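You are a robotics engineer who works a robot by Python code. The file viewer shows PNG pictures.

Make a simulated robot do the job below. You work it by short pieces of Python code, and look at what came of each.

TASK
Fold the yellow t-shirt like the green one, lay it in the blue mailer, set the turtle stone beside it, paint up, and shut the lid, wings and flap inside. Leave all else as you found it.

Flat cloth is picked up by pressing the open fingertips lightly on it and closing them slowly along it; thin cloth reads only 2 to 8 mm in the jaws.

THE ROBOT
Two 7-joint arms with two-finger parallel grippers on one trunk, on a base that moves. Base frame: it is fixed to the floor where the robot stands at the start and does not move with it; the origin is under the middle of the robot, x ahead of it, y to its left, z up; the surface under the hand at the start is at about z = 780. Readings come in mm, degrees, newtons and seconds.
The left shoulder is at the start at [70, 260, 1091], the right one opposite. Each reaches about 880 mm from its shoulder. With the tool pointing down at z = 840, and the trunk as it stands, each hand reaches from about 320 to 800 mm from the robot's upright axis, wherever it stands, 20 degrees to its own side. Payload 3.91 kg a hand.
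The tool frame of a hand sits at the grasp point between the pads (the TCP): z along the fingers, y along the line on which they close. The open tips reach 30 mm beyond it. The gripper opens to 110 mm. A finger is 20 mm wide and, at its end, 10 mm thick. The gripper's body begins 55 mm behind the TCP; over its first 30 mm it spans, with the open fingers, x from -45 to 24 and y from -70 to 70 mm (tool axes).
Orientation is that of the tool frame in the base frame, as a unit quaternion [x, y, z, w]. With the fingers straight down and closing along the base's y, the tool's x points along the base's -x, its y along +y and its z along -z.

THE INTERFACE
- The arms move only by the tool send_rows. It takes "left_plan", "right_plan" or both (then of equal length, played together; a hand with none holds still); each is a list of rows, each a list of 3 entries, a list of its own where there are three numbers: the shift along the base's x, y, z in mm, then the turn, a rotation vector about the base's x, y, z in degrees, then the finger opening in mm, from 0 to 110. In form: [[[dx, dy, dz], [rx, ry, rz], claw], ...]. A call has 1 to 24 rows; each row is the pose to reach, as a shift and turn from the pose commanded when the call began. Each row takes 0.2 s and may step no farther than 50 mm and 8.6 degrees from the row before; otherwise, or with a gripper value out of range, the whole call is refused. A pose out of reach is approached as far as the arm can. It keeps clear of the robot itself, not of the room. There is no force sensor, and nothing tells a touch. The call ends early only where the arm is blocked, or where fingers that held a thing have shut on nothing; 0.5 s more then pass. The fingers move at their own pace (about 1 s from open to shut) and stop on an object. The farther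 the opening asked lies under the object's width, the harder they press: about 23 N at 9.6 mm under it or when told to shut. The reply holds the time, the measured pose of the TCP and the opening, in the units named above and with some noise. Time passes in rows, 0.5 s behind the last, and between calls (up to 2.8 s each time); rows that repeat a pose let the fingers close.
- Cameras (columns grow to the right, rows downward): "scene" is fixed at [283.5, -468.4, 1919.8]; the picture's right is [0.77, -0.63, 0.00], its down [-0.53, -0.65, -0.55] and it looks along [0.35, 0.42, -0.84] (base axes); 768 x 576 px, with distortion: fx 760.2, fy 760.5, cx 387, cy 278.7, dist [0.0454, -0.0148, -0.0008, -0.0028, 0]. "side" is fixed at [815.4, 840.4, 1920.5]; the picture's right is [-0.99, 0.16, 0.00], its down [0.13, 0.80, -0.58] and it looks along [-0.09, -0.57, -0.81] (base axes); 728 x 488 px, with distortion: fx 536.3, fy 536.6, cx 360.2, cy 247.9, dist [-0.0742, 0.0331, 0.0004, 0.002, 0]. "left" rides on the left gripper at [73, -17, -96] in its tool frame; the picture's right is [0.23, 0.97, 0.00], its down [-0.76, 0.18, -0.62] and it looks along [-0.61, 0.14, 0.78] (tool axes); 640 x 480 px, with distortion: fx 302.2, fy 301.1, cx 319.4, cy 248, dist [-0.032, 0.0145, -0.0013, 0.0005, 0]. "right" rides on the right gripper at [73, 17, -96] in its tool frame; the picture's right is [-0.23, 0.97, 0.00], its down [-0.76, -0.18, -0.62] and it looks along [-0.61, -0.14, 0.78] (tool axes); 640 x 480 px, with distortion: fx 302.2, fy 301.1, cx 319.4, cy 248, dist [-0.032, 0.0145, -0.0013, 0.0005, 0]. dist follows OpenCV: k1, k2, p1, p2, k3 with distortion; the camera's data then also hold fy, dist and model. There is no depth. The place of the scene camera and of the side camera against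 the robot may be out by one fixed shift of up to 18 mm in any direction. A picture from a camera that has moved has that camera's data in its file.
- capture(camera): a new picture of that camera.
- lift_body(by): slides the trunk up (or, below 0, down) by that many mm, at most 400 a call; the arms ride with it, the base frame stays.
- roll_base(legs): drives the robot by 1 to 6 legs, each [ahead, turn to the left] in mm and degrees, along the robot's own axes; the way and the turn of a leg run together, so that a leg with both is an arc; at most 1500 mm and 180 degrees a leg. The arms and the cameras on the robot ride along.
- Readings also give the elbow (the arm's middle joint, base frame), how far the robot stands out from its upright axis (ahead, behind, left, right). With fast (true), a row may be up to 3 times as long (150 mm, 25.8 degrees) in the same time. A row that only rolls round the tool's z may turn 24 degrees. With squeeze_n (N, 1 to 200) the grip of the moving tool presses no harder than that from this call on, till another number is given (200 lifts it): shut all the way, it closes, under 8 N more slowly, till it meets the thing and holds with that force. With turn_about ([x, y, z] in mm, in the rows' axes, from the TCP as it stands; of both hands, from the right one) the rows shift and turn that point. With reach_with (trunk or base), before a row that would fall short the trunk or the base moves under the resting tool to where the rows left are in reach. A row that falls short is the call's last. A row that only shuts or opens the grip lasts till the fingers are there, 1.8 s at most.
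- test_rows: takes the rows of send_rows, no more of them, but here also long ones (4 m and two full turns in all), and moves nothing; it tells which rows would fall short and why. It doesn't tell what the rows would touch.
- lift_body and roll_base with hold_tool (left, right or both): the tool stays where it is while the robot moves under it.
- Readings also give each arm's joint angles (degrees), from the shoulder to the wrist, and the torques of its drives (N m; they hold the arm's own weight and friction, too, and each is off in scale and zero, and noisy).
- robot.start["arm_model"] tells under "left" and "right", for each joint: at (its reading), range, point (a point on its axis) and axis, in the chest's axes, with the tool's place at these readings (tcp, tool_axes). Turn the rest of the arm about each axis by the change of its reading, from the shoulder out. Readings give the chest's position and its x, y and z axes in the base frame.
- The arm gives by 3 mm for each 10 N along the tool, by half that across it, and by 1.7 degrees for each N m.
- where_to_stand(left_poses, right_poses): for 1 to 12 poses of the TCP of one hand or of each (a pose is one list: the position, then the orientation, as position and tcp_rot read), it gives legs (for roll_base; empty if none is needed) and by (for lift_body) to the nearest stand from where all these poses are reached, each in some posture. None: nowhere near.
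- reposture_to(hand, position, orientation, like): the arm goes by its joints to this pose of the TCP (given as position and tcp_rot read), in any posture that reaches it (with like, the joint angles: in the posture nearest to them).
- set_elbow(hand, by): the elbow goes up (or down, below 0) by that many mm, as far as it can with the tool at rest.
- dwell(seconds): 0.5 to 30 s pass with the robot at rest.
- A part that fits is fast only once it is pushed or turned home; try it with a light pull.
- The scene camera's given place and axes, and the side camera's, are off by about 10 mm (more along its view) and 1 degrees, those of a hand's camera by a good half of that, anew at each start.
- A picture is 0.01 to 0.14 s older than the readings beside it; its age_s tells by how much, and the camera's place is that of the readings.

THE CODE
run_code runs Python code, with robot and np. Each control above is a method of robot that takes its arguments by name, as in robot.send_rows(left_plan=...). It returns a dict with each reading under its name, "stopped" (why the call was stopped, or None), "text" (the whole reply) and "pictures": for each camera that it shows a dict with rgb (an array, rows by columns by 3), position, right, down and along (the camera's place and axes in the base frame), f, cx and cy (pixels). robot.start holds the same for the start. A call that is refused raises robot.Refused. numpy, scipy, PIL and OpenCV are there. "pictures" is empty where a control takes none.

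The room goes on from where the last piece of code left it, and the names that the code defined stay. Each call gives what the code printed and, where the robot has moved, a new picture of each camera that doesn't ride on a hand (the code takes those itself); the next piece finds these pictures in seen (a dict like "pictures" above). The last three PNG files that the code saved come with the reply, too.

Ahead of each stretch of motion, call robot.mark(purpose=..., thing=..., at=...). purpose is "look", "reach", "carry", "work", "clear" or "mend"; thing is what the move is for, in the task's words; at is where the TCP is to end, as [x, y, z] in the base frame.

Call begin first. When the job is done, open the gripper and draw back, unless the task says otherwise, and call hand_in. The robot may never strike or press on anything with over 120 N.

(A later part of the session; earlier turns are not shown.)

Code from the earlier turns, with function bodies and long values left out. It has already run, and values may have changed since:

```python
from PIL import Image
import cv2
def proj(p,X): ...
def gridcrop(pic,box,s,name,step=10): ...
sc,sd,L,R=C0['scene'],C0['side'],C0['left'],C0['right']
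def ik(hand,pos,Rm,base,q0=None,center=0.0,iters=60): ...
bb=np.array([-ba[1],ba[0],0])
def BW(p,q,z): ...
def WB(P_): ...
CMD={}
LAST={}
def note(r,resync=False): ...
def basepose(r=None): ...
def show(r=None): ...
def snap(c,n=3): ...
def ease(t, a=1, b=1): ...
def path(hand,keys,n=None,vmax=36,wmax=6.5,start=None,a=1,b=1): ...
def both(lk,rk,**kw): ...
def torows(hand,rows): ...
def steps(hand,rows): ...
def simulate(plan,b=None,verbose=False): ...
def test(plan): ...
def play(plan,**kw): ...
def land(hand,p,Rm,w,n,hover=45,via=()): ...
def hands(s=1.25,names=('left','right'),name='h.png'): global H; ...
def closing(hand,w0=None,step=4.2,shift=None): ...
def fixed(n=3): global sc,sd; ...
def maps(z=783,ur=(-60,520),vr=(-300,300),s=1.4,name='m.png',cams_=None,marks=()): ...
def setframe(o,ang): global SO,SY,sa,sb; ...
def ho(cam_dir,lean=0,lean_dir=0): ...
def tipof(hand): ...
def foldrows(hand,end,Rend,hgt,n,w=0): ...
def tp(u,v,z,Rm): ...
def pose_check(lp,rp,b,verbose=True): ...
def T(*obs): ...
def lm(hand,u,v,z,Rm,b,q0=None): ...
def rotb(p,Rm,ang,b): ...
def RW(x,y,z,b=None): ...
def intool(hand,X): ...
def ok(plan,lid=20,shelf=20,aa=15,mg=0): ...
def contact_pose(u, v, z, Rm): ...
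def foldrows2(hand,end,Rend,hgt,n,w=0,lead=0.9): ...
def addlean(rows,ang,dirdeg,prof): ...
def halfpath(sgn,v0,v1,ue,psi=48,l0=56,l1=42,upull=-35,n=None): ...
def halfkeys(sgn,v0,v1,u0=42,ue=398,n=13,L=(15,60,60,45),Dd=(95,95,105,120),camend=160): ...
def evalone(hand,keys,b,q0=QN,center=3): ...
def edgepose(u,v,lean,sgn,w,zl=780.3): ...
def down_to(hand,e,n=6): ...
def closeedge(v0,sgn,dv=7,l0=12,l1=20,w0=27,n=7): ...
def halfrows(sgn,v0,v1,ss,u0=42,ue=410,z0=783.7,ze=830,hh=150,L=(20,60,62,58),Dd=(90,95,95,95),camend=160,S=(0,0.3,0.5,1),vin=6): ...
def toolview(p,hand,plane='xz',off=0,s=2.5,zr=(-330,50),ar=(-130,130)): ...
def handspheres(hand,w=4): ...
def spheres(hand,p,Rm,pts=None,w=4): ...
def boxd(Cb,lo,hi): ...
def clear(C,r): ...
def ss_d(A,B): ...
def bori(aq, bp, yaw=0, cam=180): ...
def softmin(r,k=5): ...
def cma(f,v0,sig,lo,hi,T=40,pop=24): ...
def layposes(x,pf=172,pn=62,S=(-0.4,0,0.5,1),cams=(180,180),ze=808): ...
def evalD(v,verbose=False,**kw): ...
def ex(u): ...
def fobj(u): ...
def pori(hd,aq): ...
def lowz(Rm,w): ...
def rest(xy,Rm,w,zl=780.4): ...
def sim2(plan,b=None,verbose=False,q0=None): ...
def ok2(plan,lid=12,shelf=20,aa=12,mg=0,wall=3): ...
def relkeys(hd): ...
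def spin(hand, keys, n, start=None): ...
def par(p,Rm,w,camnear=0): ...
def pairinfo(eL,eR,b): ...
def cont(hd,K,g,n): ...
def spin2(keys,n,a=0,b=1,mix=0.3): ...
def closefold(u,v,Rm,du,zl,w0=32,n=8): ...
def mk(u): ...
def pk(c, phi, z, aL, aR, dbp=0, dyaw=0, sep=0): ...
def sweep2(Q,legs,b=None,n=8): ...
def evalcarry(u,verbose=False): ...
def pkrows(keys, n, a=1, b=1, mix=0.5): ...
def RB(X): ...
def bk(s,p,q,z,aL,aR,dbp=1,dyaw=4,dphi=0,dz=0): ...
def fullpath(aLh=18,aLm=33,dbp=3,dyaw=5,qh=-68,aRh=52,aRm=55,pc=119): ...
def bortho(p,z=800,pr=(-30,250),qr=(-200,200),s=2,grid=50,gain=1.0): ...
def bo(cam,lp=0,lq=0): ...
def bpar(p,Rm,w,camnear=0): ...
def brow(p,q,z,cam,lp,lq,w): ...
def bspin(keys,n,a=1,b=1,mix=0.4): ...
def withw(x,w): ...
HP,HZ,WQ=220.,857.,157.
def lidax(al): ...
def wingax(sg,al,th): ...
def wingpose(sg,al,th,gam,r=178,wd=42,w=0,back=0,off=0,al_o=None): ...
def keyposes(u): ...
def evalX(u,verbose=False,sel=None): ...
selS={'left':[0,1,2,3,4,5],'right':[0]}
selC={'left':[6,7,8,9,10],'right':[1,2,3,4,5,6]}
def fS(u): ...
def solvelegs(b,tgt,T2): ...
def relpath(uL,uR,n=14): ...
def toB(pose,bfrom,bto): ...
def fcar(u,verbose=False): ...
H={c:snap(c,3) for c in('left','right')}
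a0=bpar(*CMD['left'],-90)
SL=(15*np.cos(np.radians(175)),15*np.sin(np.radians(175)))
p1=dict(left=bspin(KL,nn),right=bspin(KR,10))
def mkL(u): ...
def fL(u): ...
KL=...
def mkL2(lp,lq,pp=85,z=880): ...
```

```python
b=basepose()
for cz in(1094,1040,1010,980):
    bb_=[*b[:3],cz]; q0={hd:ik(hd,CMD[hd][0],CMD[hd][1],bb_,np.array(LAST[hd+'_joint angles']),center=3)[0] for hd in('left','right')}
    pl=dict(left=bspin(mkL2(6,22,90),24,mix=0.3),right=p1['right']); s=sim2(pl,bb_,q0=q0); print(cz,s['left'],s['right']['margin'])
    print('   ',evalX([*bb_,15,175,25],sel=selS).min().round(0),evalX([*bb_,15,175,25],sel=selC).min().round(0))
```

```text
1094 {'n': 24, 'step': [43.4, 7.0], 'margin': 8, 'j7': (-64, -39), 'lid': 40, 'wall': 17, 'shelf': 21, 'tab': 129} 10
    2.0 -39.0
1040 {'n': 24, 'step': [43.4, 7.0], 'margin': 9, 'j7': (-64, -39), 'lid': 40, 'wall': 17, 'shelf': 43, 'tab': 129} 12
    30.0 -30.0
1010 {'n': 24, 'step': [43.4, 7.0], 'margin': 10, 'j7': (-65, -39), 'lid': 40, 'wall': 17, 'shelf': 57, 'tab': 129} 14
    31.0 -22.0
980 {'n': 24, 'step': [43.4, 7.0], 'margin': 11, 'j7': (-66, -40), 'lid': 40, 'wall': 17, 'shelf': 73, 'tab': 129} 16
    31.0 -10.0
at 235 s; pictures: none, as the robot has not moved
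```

```python
robot.mark(purpose='reach',thing='turtle stone',at=[float(x) for x in brow(468,263,784,-5,*SL,80)[0]])
r=robot.lift_body(by=-75,hold_tool='both'); note(r,True); show()
a0=bpar(*CMD['left'],-90); b0=bpar(*CMD['right'],-90)
KR=[[0,*b0],[0.6,-22,-88,880,-92,-2,-2,50],[1,-19,-76,864,-90,0,0,50]]
p1=dict(left=bspin(mkL2(2,18,95,884),24,mix=0.3),right=bspin(KR,10)); p1['right']+=[p1['right'][-1]]*14
if ok2(p1,shelf=35): play(p1)
fixed(2); hands()
```

```text
t 236.4 stopped None base [ 145.6  221.6  -29.3 1019.2]
left [583.3 -65.9 924.5] dev [0. 0. 0.] [0. 0. 0.] w 49.7 q [ 122.   -5. -107.   84.  -70.   28.  -72.] elb [584.0, 204.0, 1213.0] tq [20.66, 4.42, 6.31, -3.41, 0.16, -0.25, -0.23]
right [ 412.  -175.3  929.4] dev [0. 0. 0.] [0. 0. 0.] w 45.4 q [122.  45. -95. 131. -74.  21.  80.] elb [174.0, -376.0, 1168.0] tq [18.0, -3.83, 7.87, -3.8, 0.7, -0.11, 0.1]
{'left': {'n': 24, 'step': [43.3, 6.9], 'margin': 9, 'j7': (-67, -39), 'lid': 39, 'wall': 23, 'shelf': 50, 'tab': 129}, 'right': {'n': 24, 'step': [9.3, 3.1], 'margin': 13, 'j7': (77, 80), 'lid': 166, 'wall': 6, 'shelf': 251, 'tab': 169}, 'aa': 102}
t 241.7 stopped None base [ 145.7  221.9  -29.3 1019.8]
left [943.5 155.4 866.9] dev [-0.5  0.1 -0.1] [-0.1  0.2 -0.2] w 78.7 q [ 109.   18. -123.   46.  -71.   21.  -43.] elb [687.0, 319.0, 1123.0] tq [27.91, -1.26, 4.87, -3.26, 0.42, -0.31, -0.24]
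right [ 440.8 -124.1  893.8] dev [ 0.   0.2 -0.2] [-0.1  0.1 -0. ] w 49.4 q [ 124.   24. -108.  124.  -70.   24.   77.] elb [279.0, -297.0, 1214.0] tq [20.65, 0.12, 7.84, -3.46, 0.12, 0.13, 0.05]
at 242 s; pictures: scene, side, h.png
```

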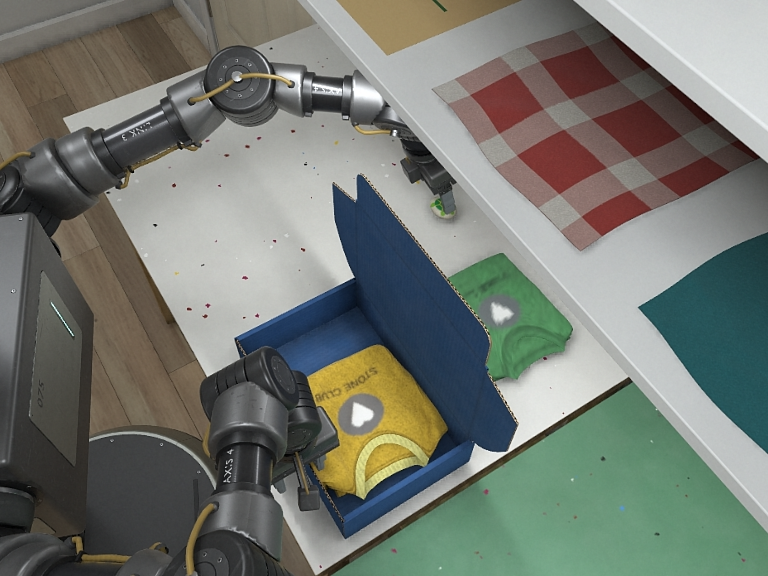

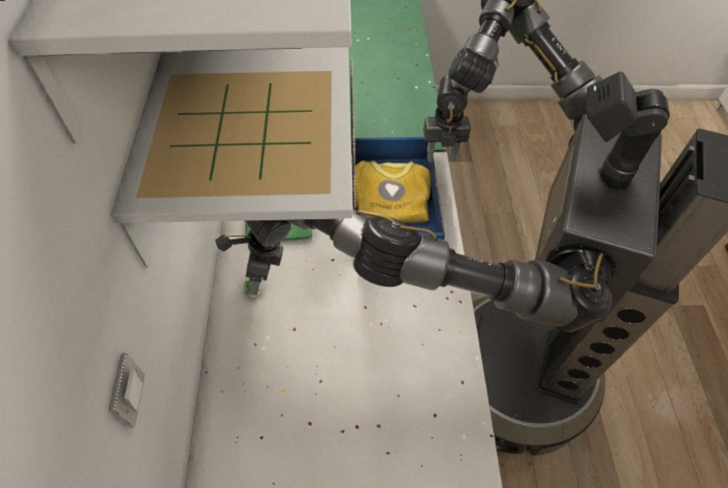

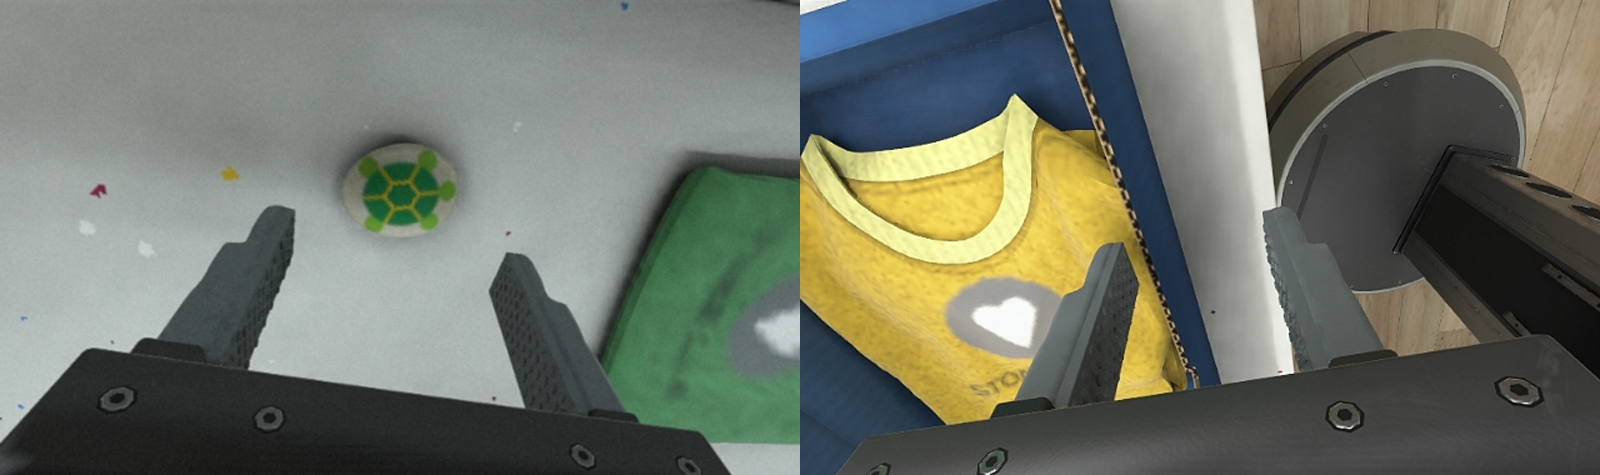

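```python
a=bortho(H['left'],790,pr=(420,520),qr=(210,310),s=6,grid=10); b_=bortho(H['right'],858,pr=(-50,50),qr=(-130,-30),s=6,grid=10); c_=bortho(H['right'],864,pr=(-50,50),qr=(-130,-30),s=6,grid=10)
Image.fromarray(np.hstack([a,b_,c_])).save('z.png'); print(WB(H['right']['position']),WB(tipof('right')),WB(tipof('left')))
```

```text
[ -35.3 -142.9  987. ] [-19. -76. 864.] [452. 265. 838.]
at 242 s; pictures: z.png
```

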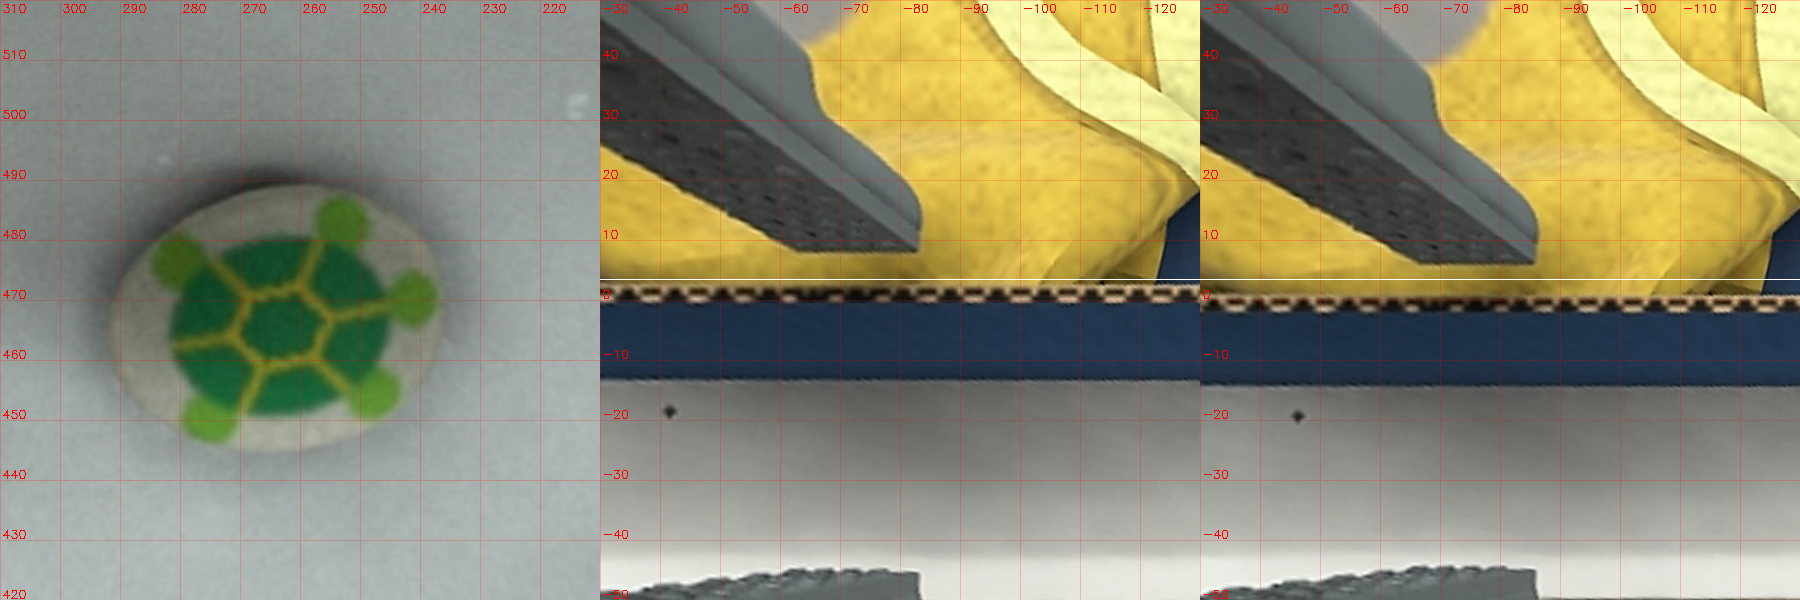

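```python
a0=bpar(*CMD['left'],0); b0=bpar(*CMD['right'],-90)
gs=[468.3,264,784.3,-4,*SL]
Lr=bspin([[0,*a0],[0.6,463,264,803,-4,*SL,76],[1,*gs,72]],8,mix=0.6)+[brow(*gs,w) for w in(64,58,53,46,40)]
Rr=bspin([[0,*b0],[0.25,-21,-76,848,-90,0,0,50],[1,-21,-76,787,-90,0,0,50]],8,mix=0.6)+[brow(-21+d,-76,787,-90,0,0,50) for d in(2,6,11,15,17)]
p1=dict(left=Lr,right=Rr)
if ok2(p1,shelf=35,wall=-9): play(p1)
fixed(2); hands()
```

```text
{'left': {'n': 13, 'step': [9.3, 0.3], 'margin': 13, 'j7': (-45, -41), 'lid': 58, 'wall': 189, 'shelf': 110, 'tab': 75}, 'right': {'n': 13, 'step': [12.7, 0.0], 'margin': 17, 'j7': (76, 79), 'lid': 151, 'wall': -6, 'shelf': 253, 'tab': 92}, 'aa': 349}
t 244.8 stopped None base [ 145.5  222.   -29.3 1018. ]
left [959.3 152.4 812.9] dev [-0.7  0.2 -0.4] [ 0.  -0.2 -0.1] w 54.8 q [ 103.   16. -125.   40.  -67.   21.  -43.] elb [691.0, 303.0, 1082.0] tq [29.33, -0.54, 4.12, -3.66, 0.34, -0.17, -0.28]
right [ 455.3 -125.4  818. ] dev [-0.4  0.9  1. ] [-0.2  0.  -0. ] w 49.1 q [ 115.   22. -112.  122.  -67.   14.   76.] elb [314.0, -300.0, 1163.0] tq [21.16, -0.12, 7.35, -2.98, -0.01, -0.18, 0.14]
at 245 s; pictures: scene, side, h.png
```

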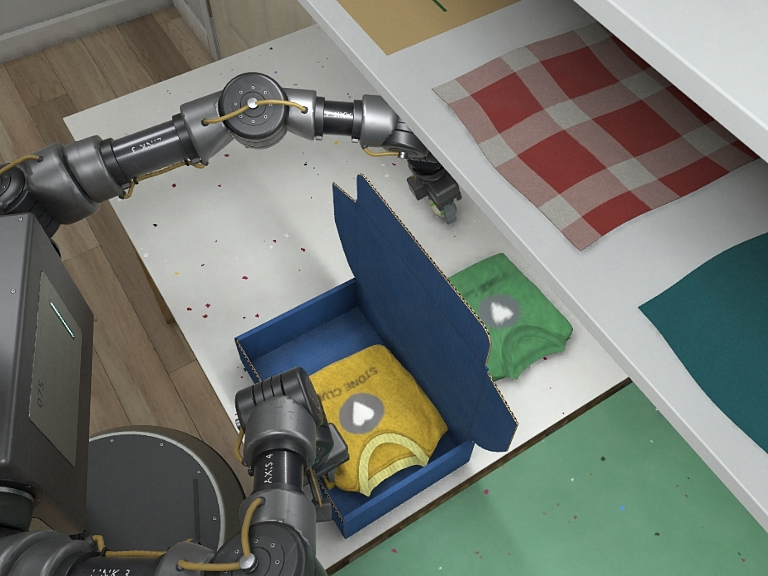

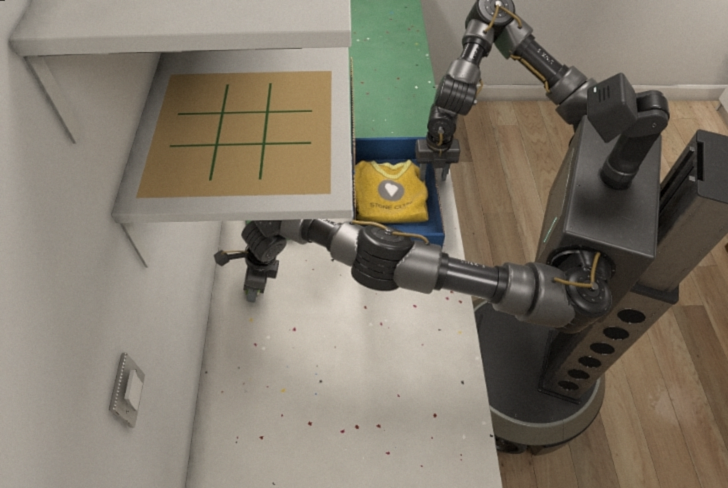

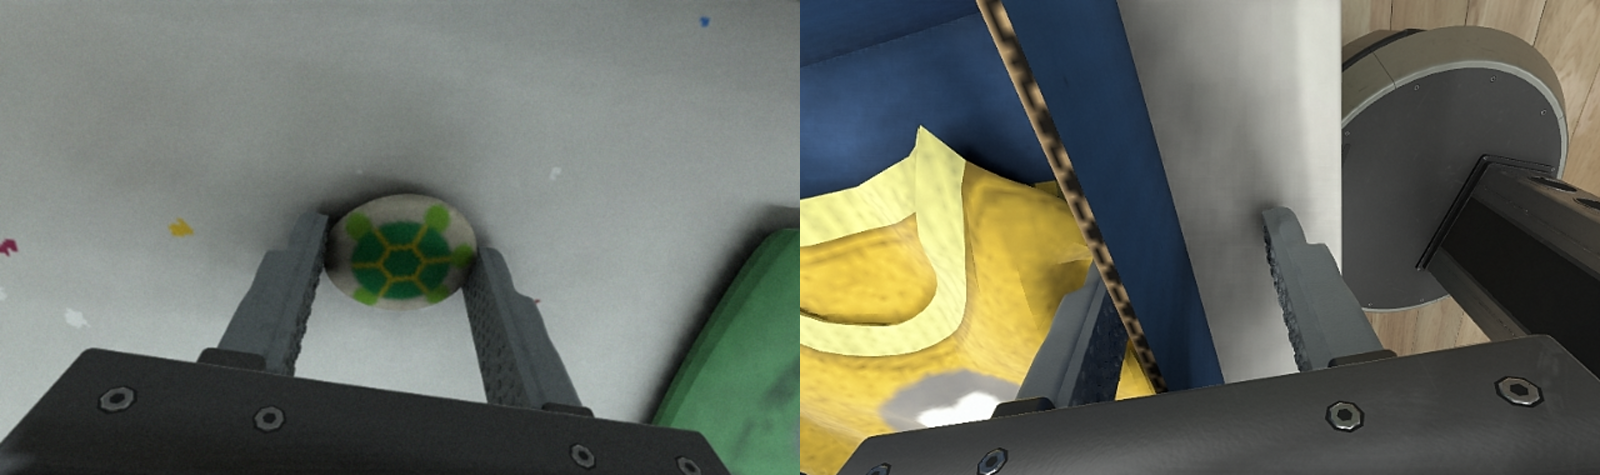

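```python
fixed(4)
Image.fromarray(np.hstack([bortho(sc,805,gain=.75),bortho(sd,800,gain=.75)])).save('z.png')
```

```text
at 245 s; pictures: z.png
```

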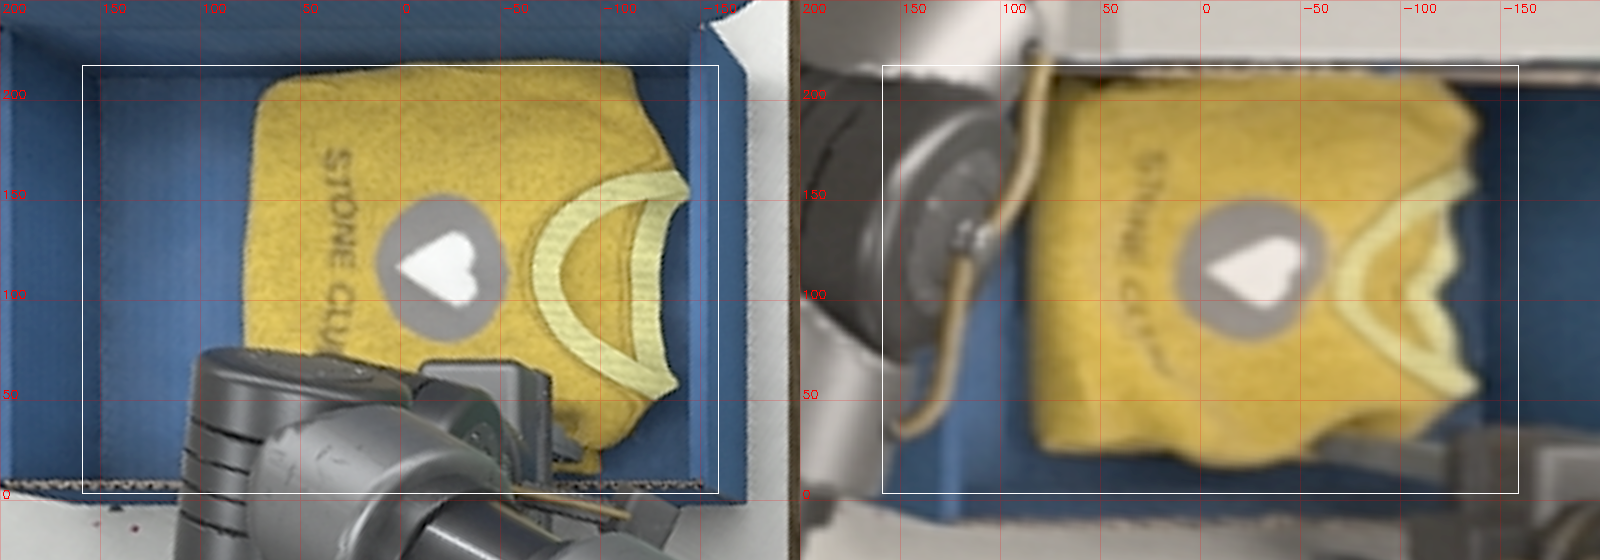

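```python
a0=bpar(*CMD['left'],0); b0=bpar(*CMD['right'],-90)
KL=[[0,*a0],[0.1,459,267,812,-6,*SL,40],[0.3,370,340,846,-24,-14,8,40],[0.54,185,358,868,-58,-6,14,40],[0.76,108,215,886,-88,0,13,40],[0.9,118,125,880,-102,-2,5,40],[1,122,114,850,-104,-2,3,40]]
Lr=bspin(KL,28,mix=0.3)
def rr(p,q,z,w=50): return brow(p,q,z,-90,0,0,w)
Rr=[rr(-5,-76,796),rr(-8,-72,812),rr(-14,-58,821),rr(-19,-38,822),rr(-21,-24,814),rr(-21,-21,800),rr(-21,-20,790),rr(-21,-20,787),rr(-18,-20,787),rr(-13,-20,787),rr(-8,-20,787),rr(-6,-20,787),rr(-9,-20,793),rr(-14,-20,815),rr(-17,-22,845),rr(-20,-28,872)]
Rr+=bspin([[0,*bpar(*Rr[-1],-90)],[0.45,-30,-85,905,-75,-5,-6,45],[1,-25,-190,940,-40,-10,-14,40]],12,a=0,mix=0.8)
p1=dict(left=Lr,right=Rr); print(len(Lr),len(Rr)); print(sim2(p1))
```

```text
28 28
{'left': {'n': 28, 'step': [36.2, 6.3], 'margin': 11, 'j7': (-74, -43), 'lid': 26, 'wall': 23, 'shelf': 49, 'tab': 83}, 'right': {'n': 28, 'step': [30.2, 6.0], 'margin': 16, 'j7': (1, 88), 'lid': 152, 'wall': -6, 'shelf': 251, 'tab': 92}, 'aa': 175}
at 245 s; pictures: none, as the robot has not moved
```

```python
robot.mark(purpose='carry',thing='turtle stone',at=[float(x) for x in brow(122,114,787,-104,-2,3,40)[0]])
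if ok2(p1,shelf=35,wall=-9): play(p1)
fixed(3); hands()
Image.fromarray(np.hstack([bortho(sc,800,gain=.75),bortho(H['left'],790,gain=.75)])).save('z.png')
```

```text
{'left': {'n': 28, 'step': [36.2, 6.3], 'margin': 11, 'j7': (-74, -43), 'lid': 26, 'wall': 23, 'shelf': 49, 'tab': 83}, 'right': {'n': 28, 'step': [30.2, 6.0], 'margin': 16, 'j7': (1, 88), 'lid': 152, 'wall': -6, 'shelf': 251, 'tab': 92}, 'aa': 175}
t 251.6 stopped None base [ 145.7  221.5  -29.3 1018.4]
left [603.5  47.9 879.2] dev [-0.6  0.2 -0.7] [-0.1 -0.3 -0.2] w 54.7 q [ 122.   11. -111.  108.  -65.   22.  -76.] elb [640.0, 294.0, 1208.0] tq [20.77, 1.29, 7.13, -3.23, 0.09, -0.15, -0.26]
right [ 413.8 -243.1  968.7] dev [-0.4  0.   0. ] [ 0.  -0.2 -0.1] w 40.4 q [ 133.   50. -109.  117.  -71.   33.    1.] elb [125.0, -374.0, 1192.0] tq [17.61, -6.29, 8.94, -4.5, 0.73, -0.08, 0.12]
at 252 s; pictures: scene, side, h.png, z.png
```

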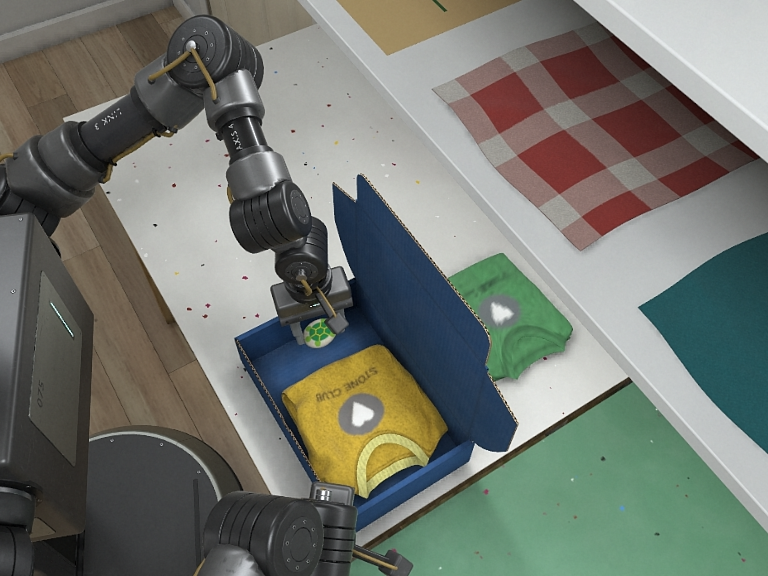

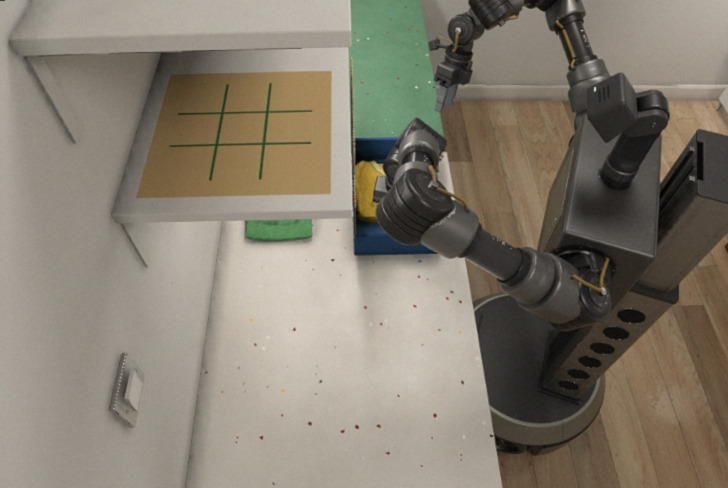

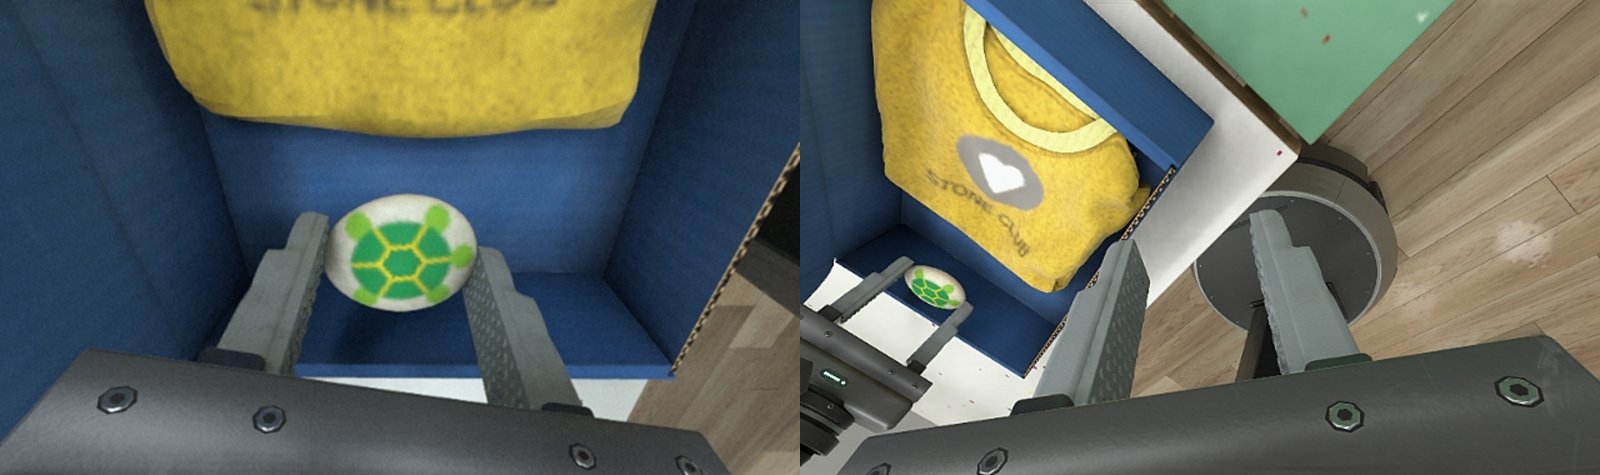

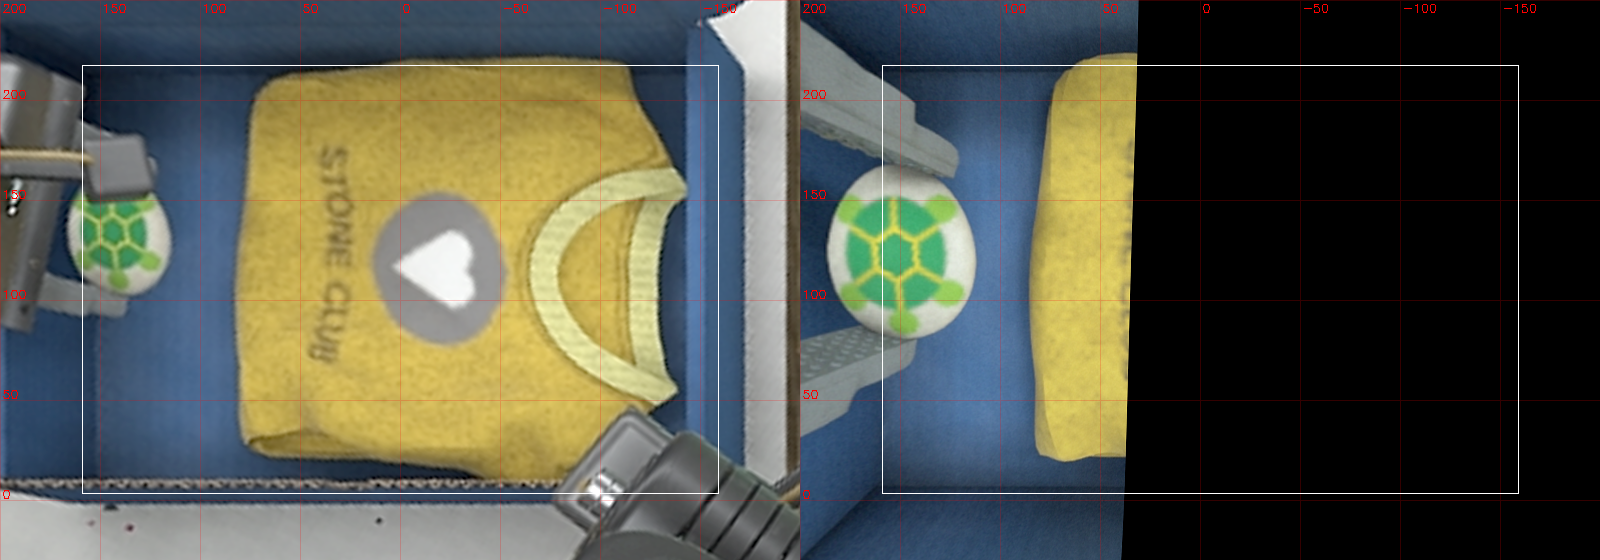

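```python
def lortho(p,al=90,off=0,rr_=(-10,310),qr=(-250,250),s=2,gain=0.6):
    r_,d_=lidax(al); rs=np.arange(rr_[1],rr_[0],-1/s); qs=np.arange(qr[1],qr[0],-1/s); Q_,R_=np.meshgrid(qs,rs)
    X=BW(HP,0,HZ)+R_.ravel()[:,None]*r_+Q_.ravel()[:,None]*bb+off*d_; uv=proj(p,X).astype(np.float32)
    im=np.ascontiguousarray(cv2.remap(p['rgb'],uv[:,0].reshape(R_.shape),uv[:,1].reshape(R_.shape),cv2.INTER_CUBIC)); im=(255*(im/255.)**gain).astype(np.uint8); ov=im.copy()
    f=lambda a,q_:(int(round((qr[1]-q_)*s)),int(round((rr_[1]-a)*s)))
    for a in range(0,rr_[1],50): cv2.line(ov,f(a,qr[1]),f(a,qr[0]),(255,0,0),1); cv2.putText(im,str(a),(2,f(a,0)[1]-2),0,0.4,(255,0,0),1)
    for a in range(-200,201,50): cv2.line(ov,f(rr_[1],a),f(rr_[0],a),(255,0,0),1); cv2.putText(im,str(a),(f(0,a)[0]+2,12),0,0.4,(255,0,0),1)
    return cv2.addWeighted(im,0.8,ov,0.2,0)
fixed(6)
Image.fromarray(lortho(sc,off=1.5,s=3)).save('z.png')
Image.fromarray(np.hstack([bortho(H['right'],795,pr=(-20,120),qr=(-180,100),s=3,gain=.75),bortho(sc,795,pr=(-20,120),qr=(-180,100),s=3,gain=.75)])).save('y.png')
```

```text
at 252 s; pictures: z.png, y.png
```

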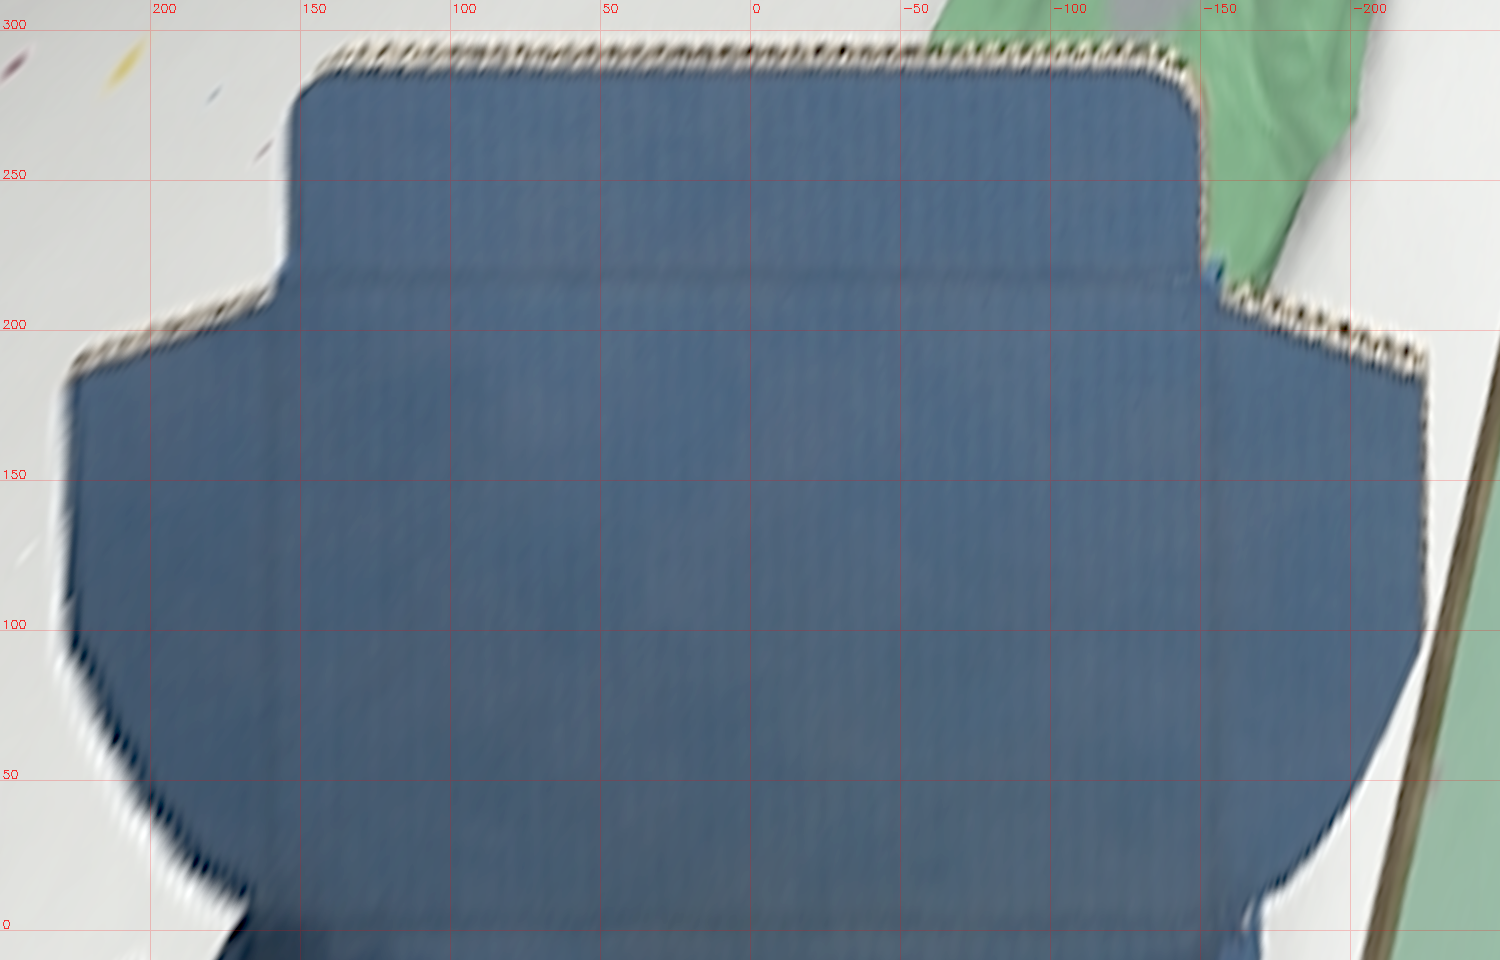

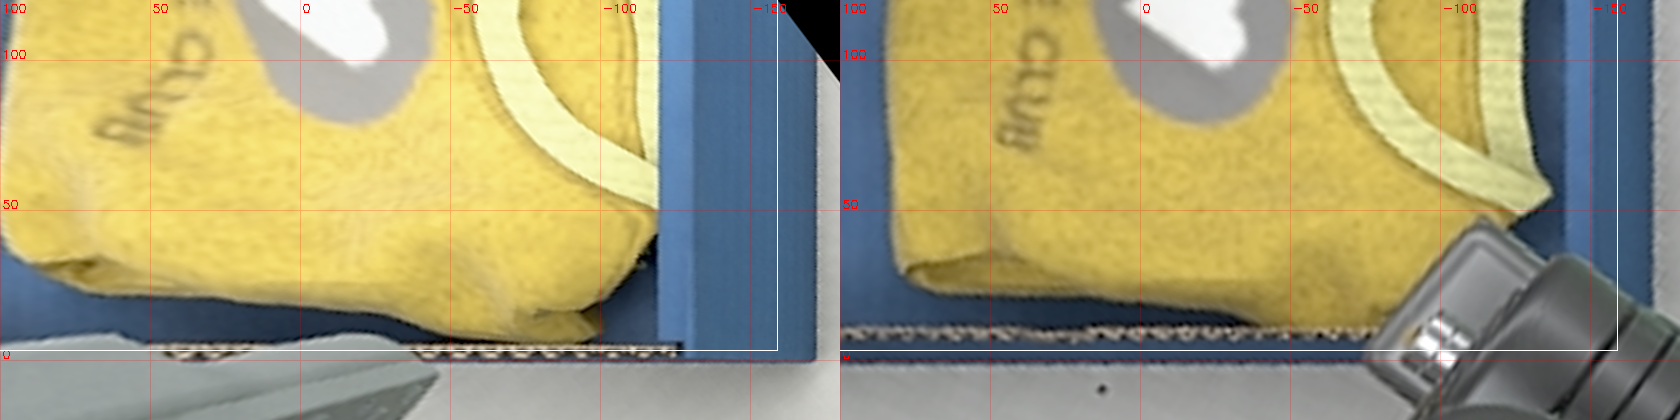

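```python
a0=bpar(*CMD['left'],-90); gp=[123,112.5,788.3,-104,-2,3]
Lr=bspin([[0,*a0],[0.65,123,112.5,803,-104,-2,3,40],[1,*gp,40]],8,mix=0.7)+[brow(*gp,57),brow(*gp,70)]
Lr+=bspin([[0,*gp,70],[0.45,120,113,835,-104,-3,3,72],[1,95,135,900,-100,-4,10,60]],8,mix=0.7)
p1=dict(left=Lr[:10]); p2=dict(left=Lr[10:]); print(sim2(dict(left=Lr)))
if ok2(dict(left=Lr),shelf=35):
    play(p1); robot.mark(purpose='clear',thing='turtle stone',at=[float(x) for x in Lr[-1][0]]); play(p2)
fixed(4); hands()
Image.fromarray(np.hstack([bortho(sc,800,gain=.75),bortho(H['right'],800,gain=.75)])).save('z.png')
```

```text
{'left': {'n': 18, 'step': [20.8, 2.6], 'margin': 20, 'j7': (-75, -63), 'lid': 25, 'wall': 12, 'shelf': 51, 'tab': 89}, 'aa': 205}
{'left': {'n': 18, 'step': [20.8, 2.6], 'margin': 20, 'j7': (-75, -63), 'lid': 25, 'wall': 12, 'shelf': 51, 'tab': 89}, 'aa': 205}
t 253.6 stopped None base [ 145.8  221.5  -29.3 1018.4]
left [604.   46.3 817.4] dev [-0.9  0.2 -0.8] [ 0.2  0.2 -0.2] w 70.1 q [ 115.   10. -114.  108.  -63.   15.  -75.] elb [656.0, 277.0, 1166.0] tq [21.31, 0.94, 7.24, -2.49, -0.02, -0.04, -0.3]
right [ 414.  -243.   968.6] dev [-0.2  0.1 -0.1] [ 0.  -0.2 -0.1] w 40.4 q [ 133.   50. -109.  117.  -71.   33.    1.] elb [125.0, -374.0, 1192.0] tq [18.09, -6.01, 8.31, -3.97, 0.7, 0.0, 0.08]
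t 255.9 stopped None base [ 145.7  221.6  -29.3 1018.9]
left [578.7  75.7 929.1] dev [-0.7 -0.1 -0.4] [ 0.2 -0.1 -0.1] w 59.1 q [ 127.   19. -104.  119.  -64.   21.  -64.] elb [640.0, 349.0, 1235.0] tq [17.96, 0.08, 6.84, -3.56, 0.18, -0.18, -0.32]
right [ 413.9 -243.   968.7] dev [-0.3  0.1  0. ] [ 0.  -0.2 -0.1] w 40.4 q [ 132.   50. -109.  117.  -71.   33.    1.] elb [125.0, -374.0, 1192.0] tq [18.77, -6.34, 9.04, -4.07, 0.79, 0.02, 0.08]
at 256 s; pictures: scene, side, h.png, z.png
```

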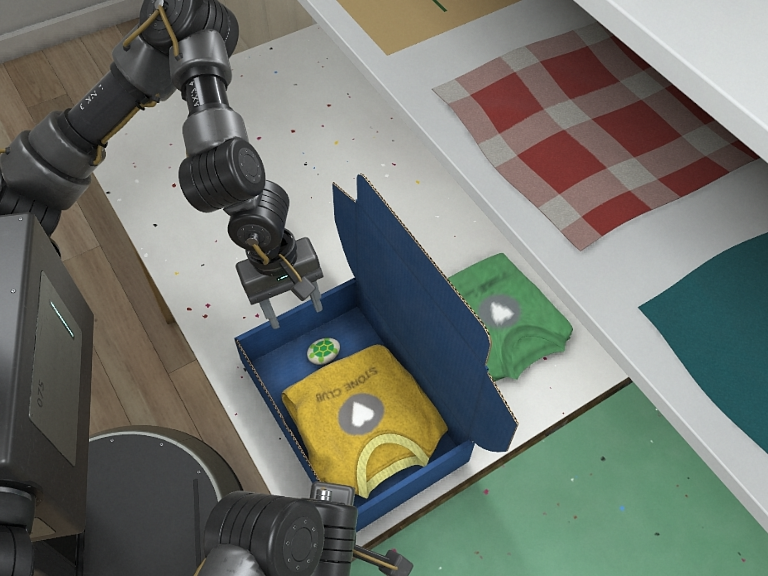

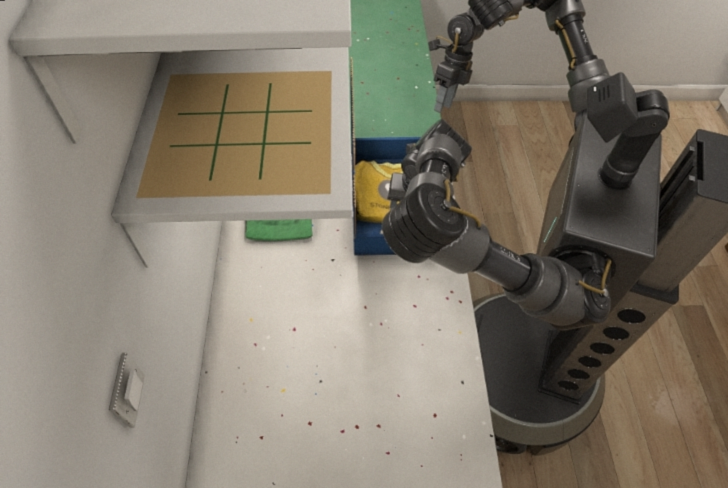

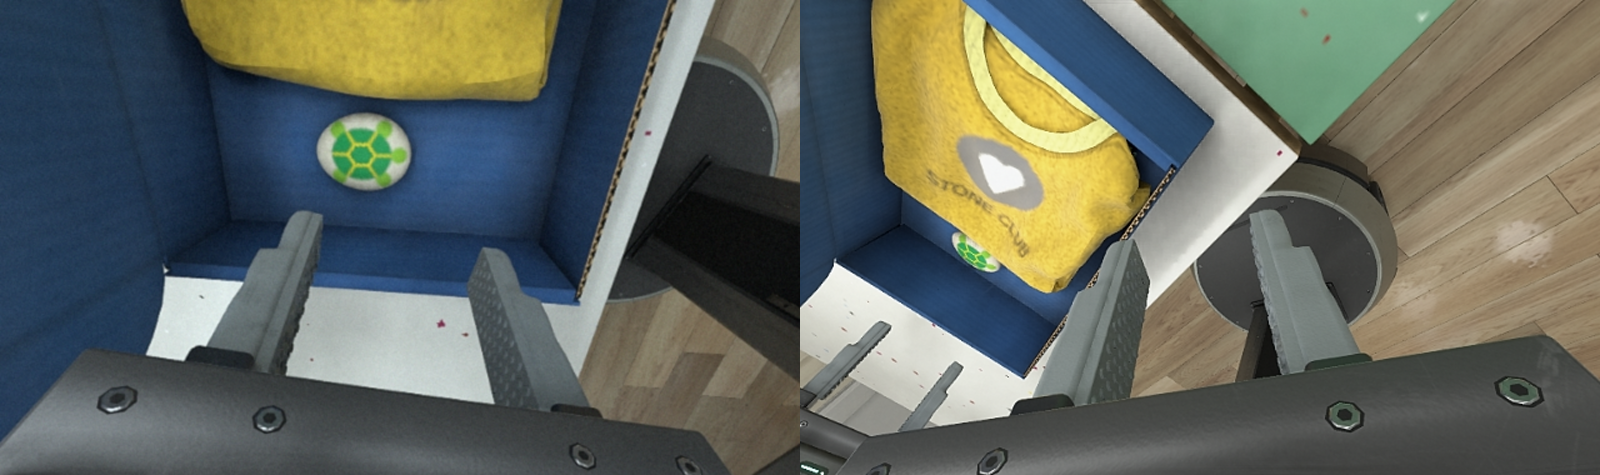

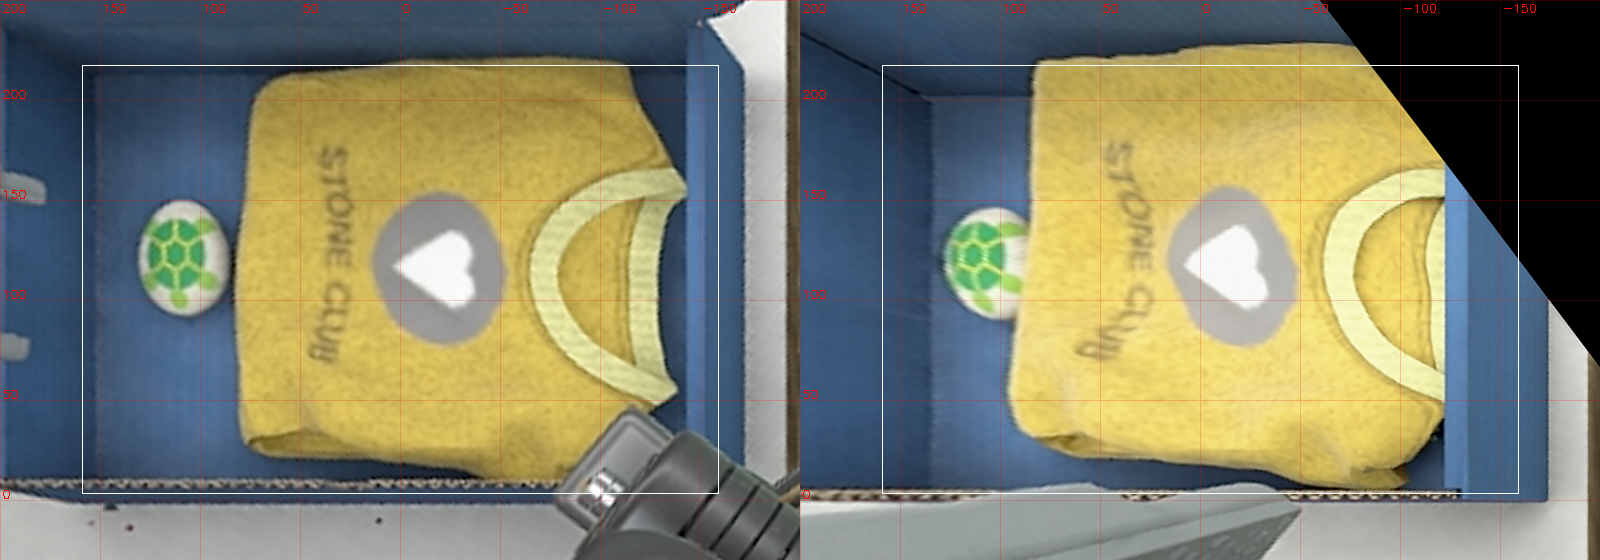

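```python
Hr=snap('right',6)
a=gridcrop(Hr,(190,80,320,240),5,None); b_=gridcrop(sc,(280,400,384,528),6.25,None)
Image.fromarray(np.hstack([a,b_[:800]])).save('z.png')
Image.fromarray(np.hstack([bortho(sc,797,pr=(280,560),qr=(-160,180),s=2.4,gain=.8),bortho(sc,805,pr=(-30,250),qr=(-170,170),s=2.4,gain=.8)])).save('y.png')
```

```text
at 256 s; pictures: z.png, y.png
```

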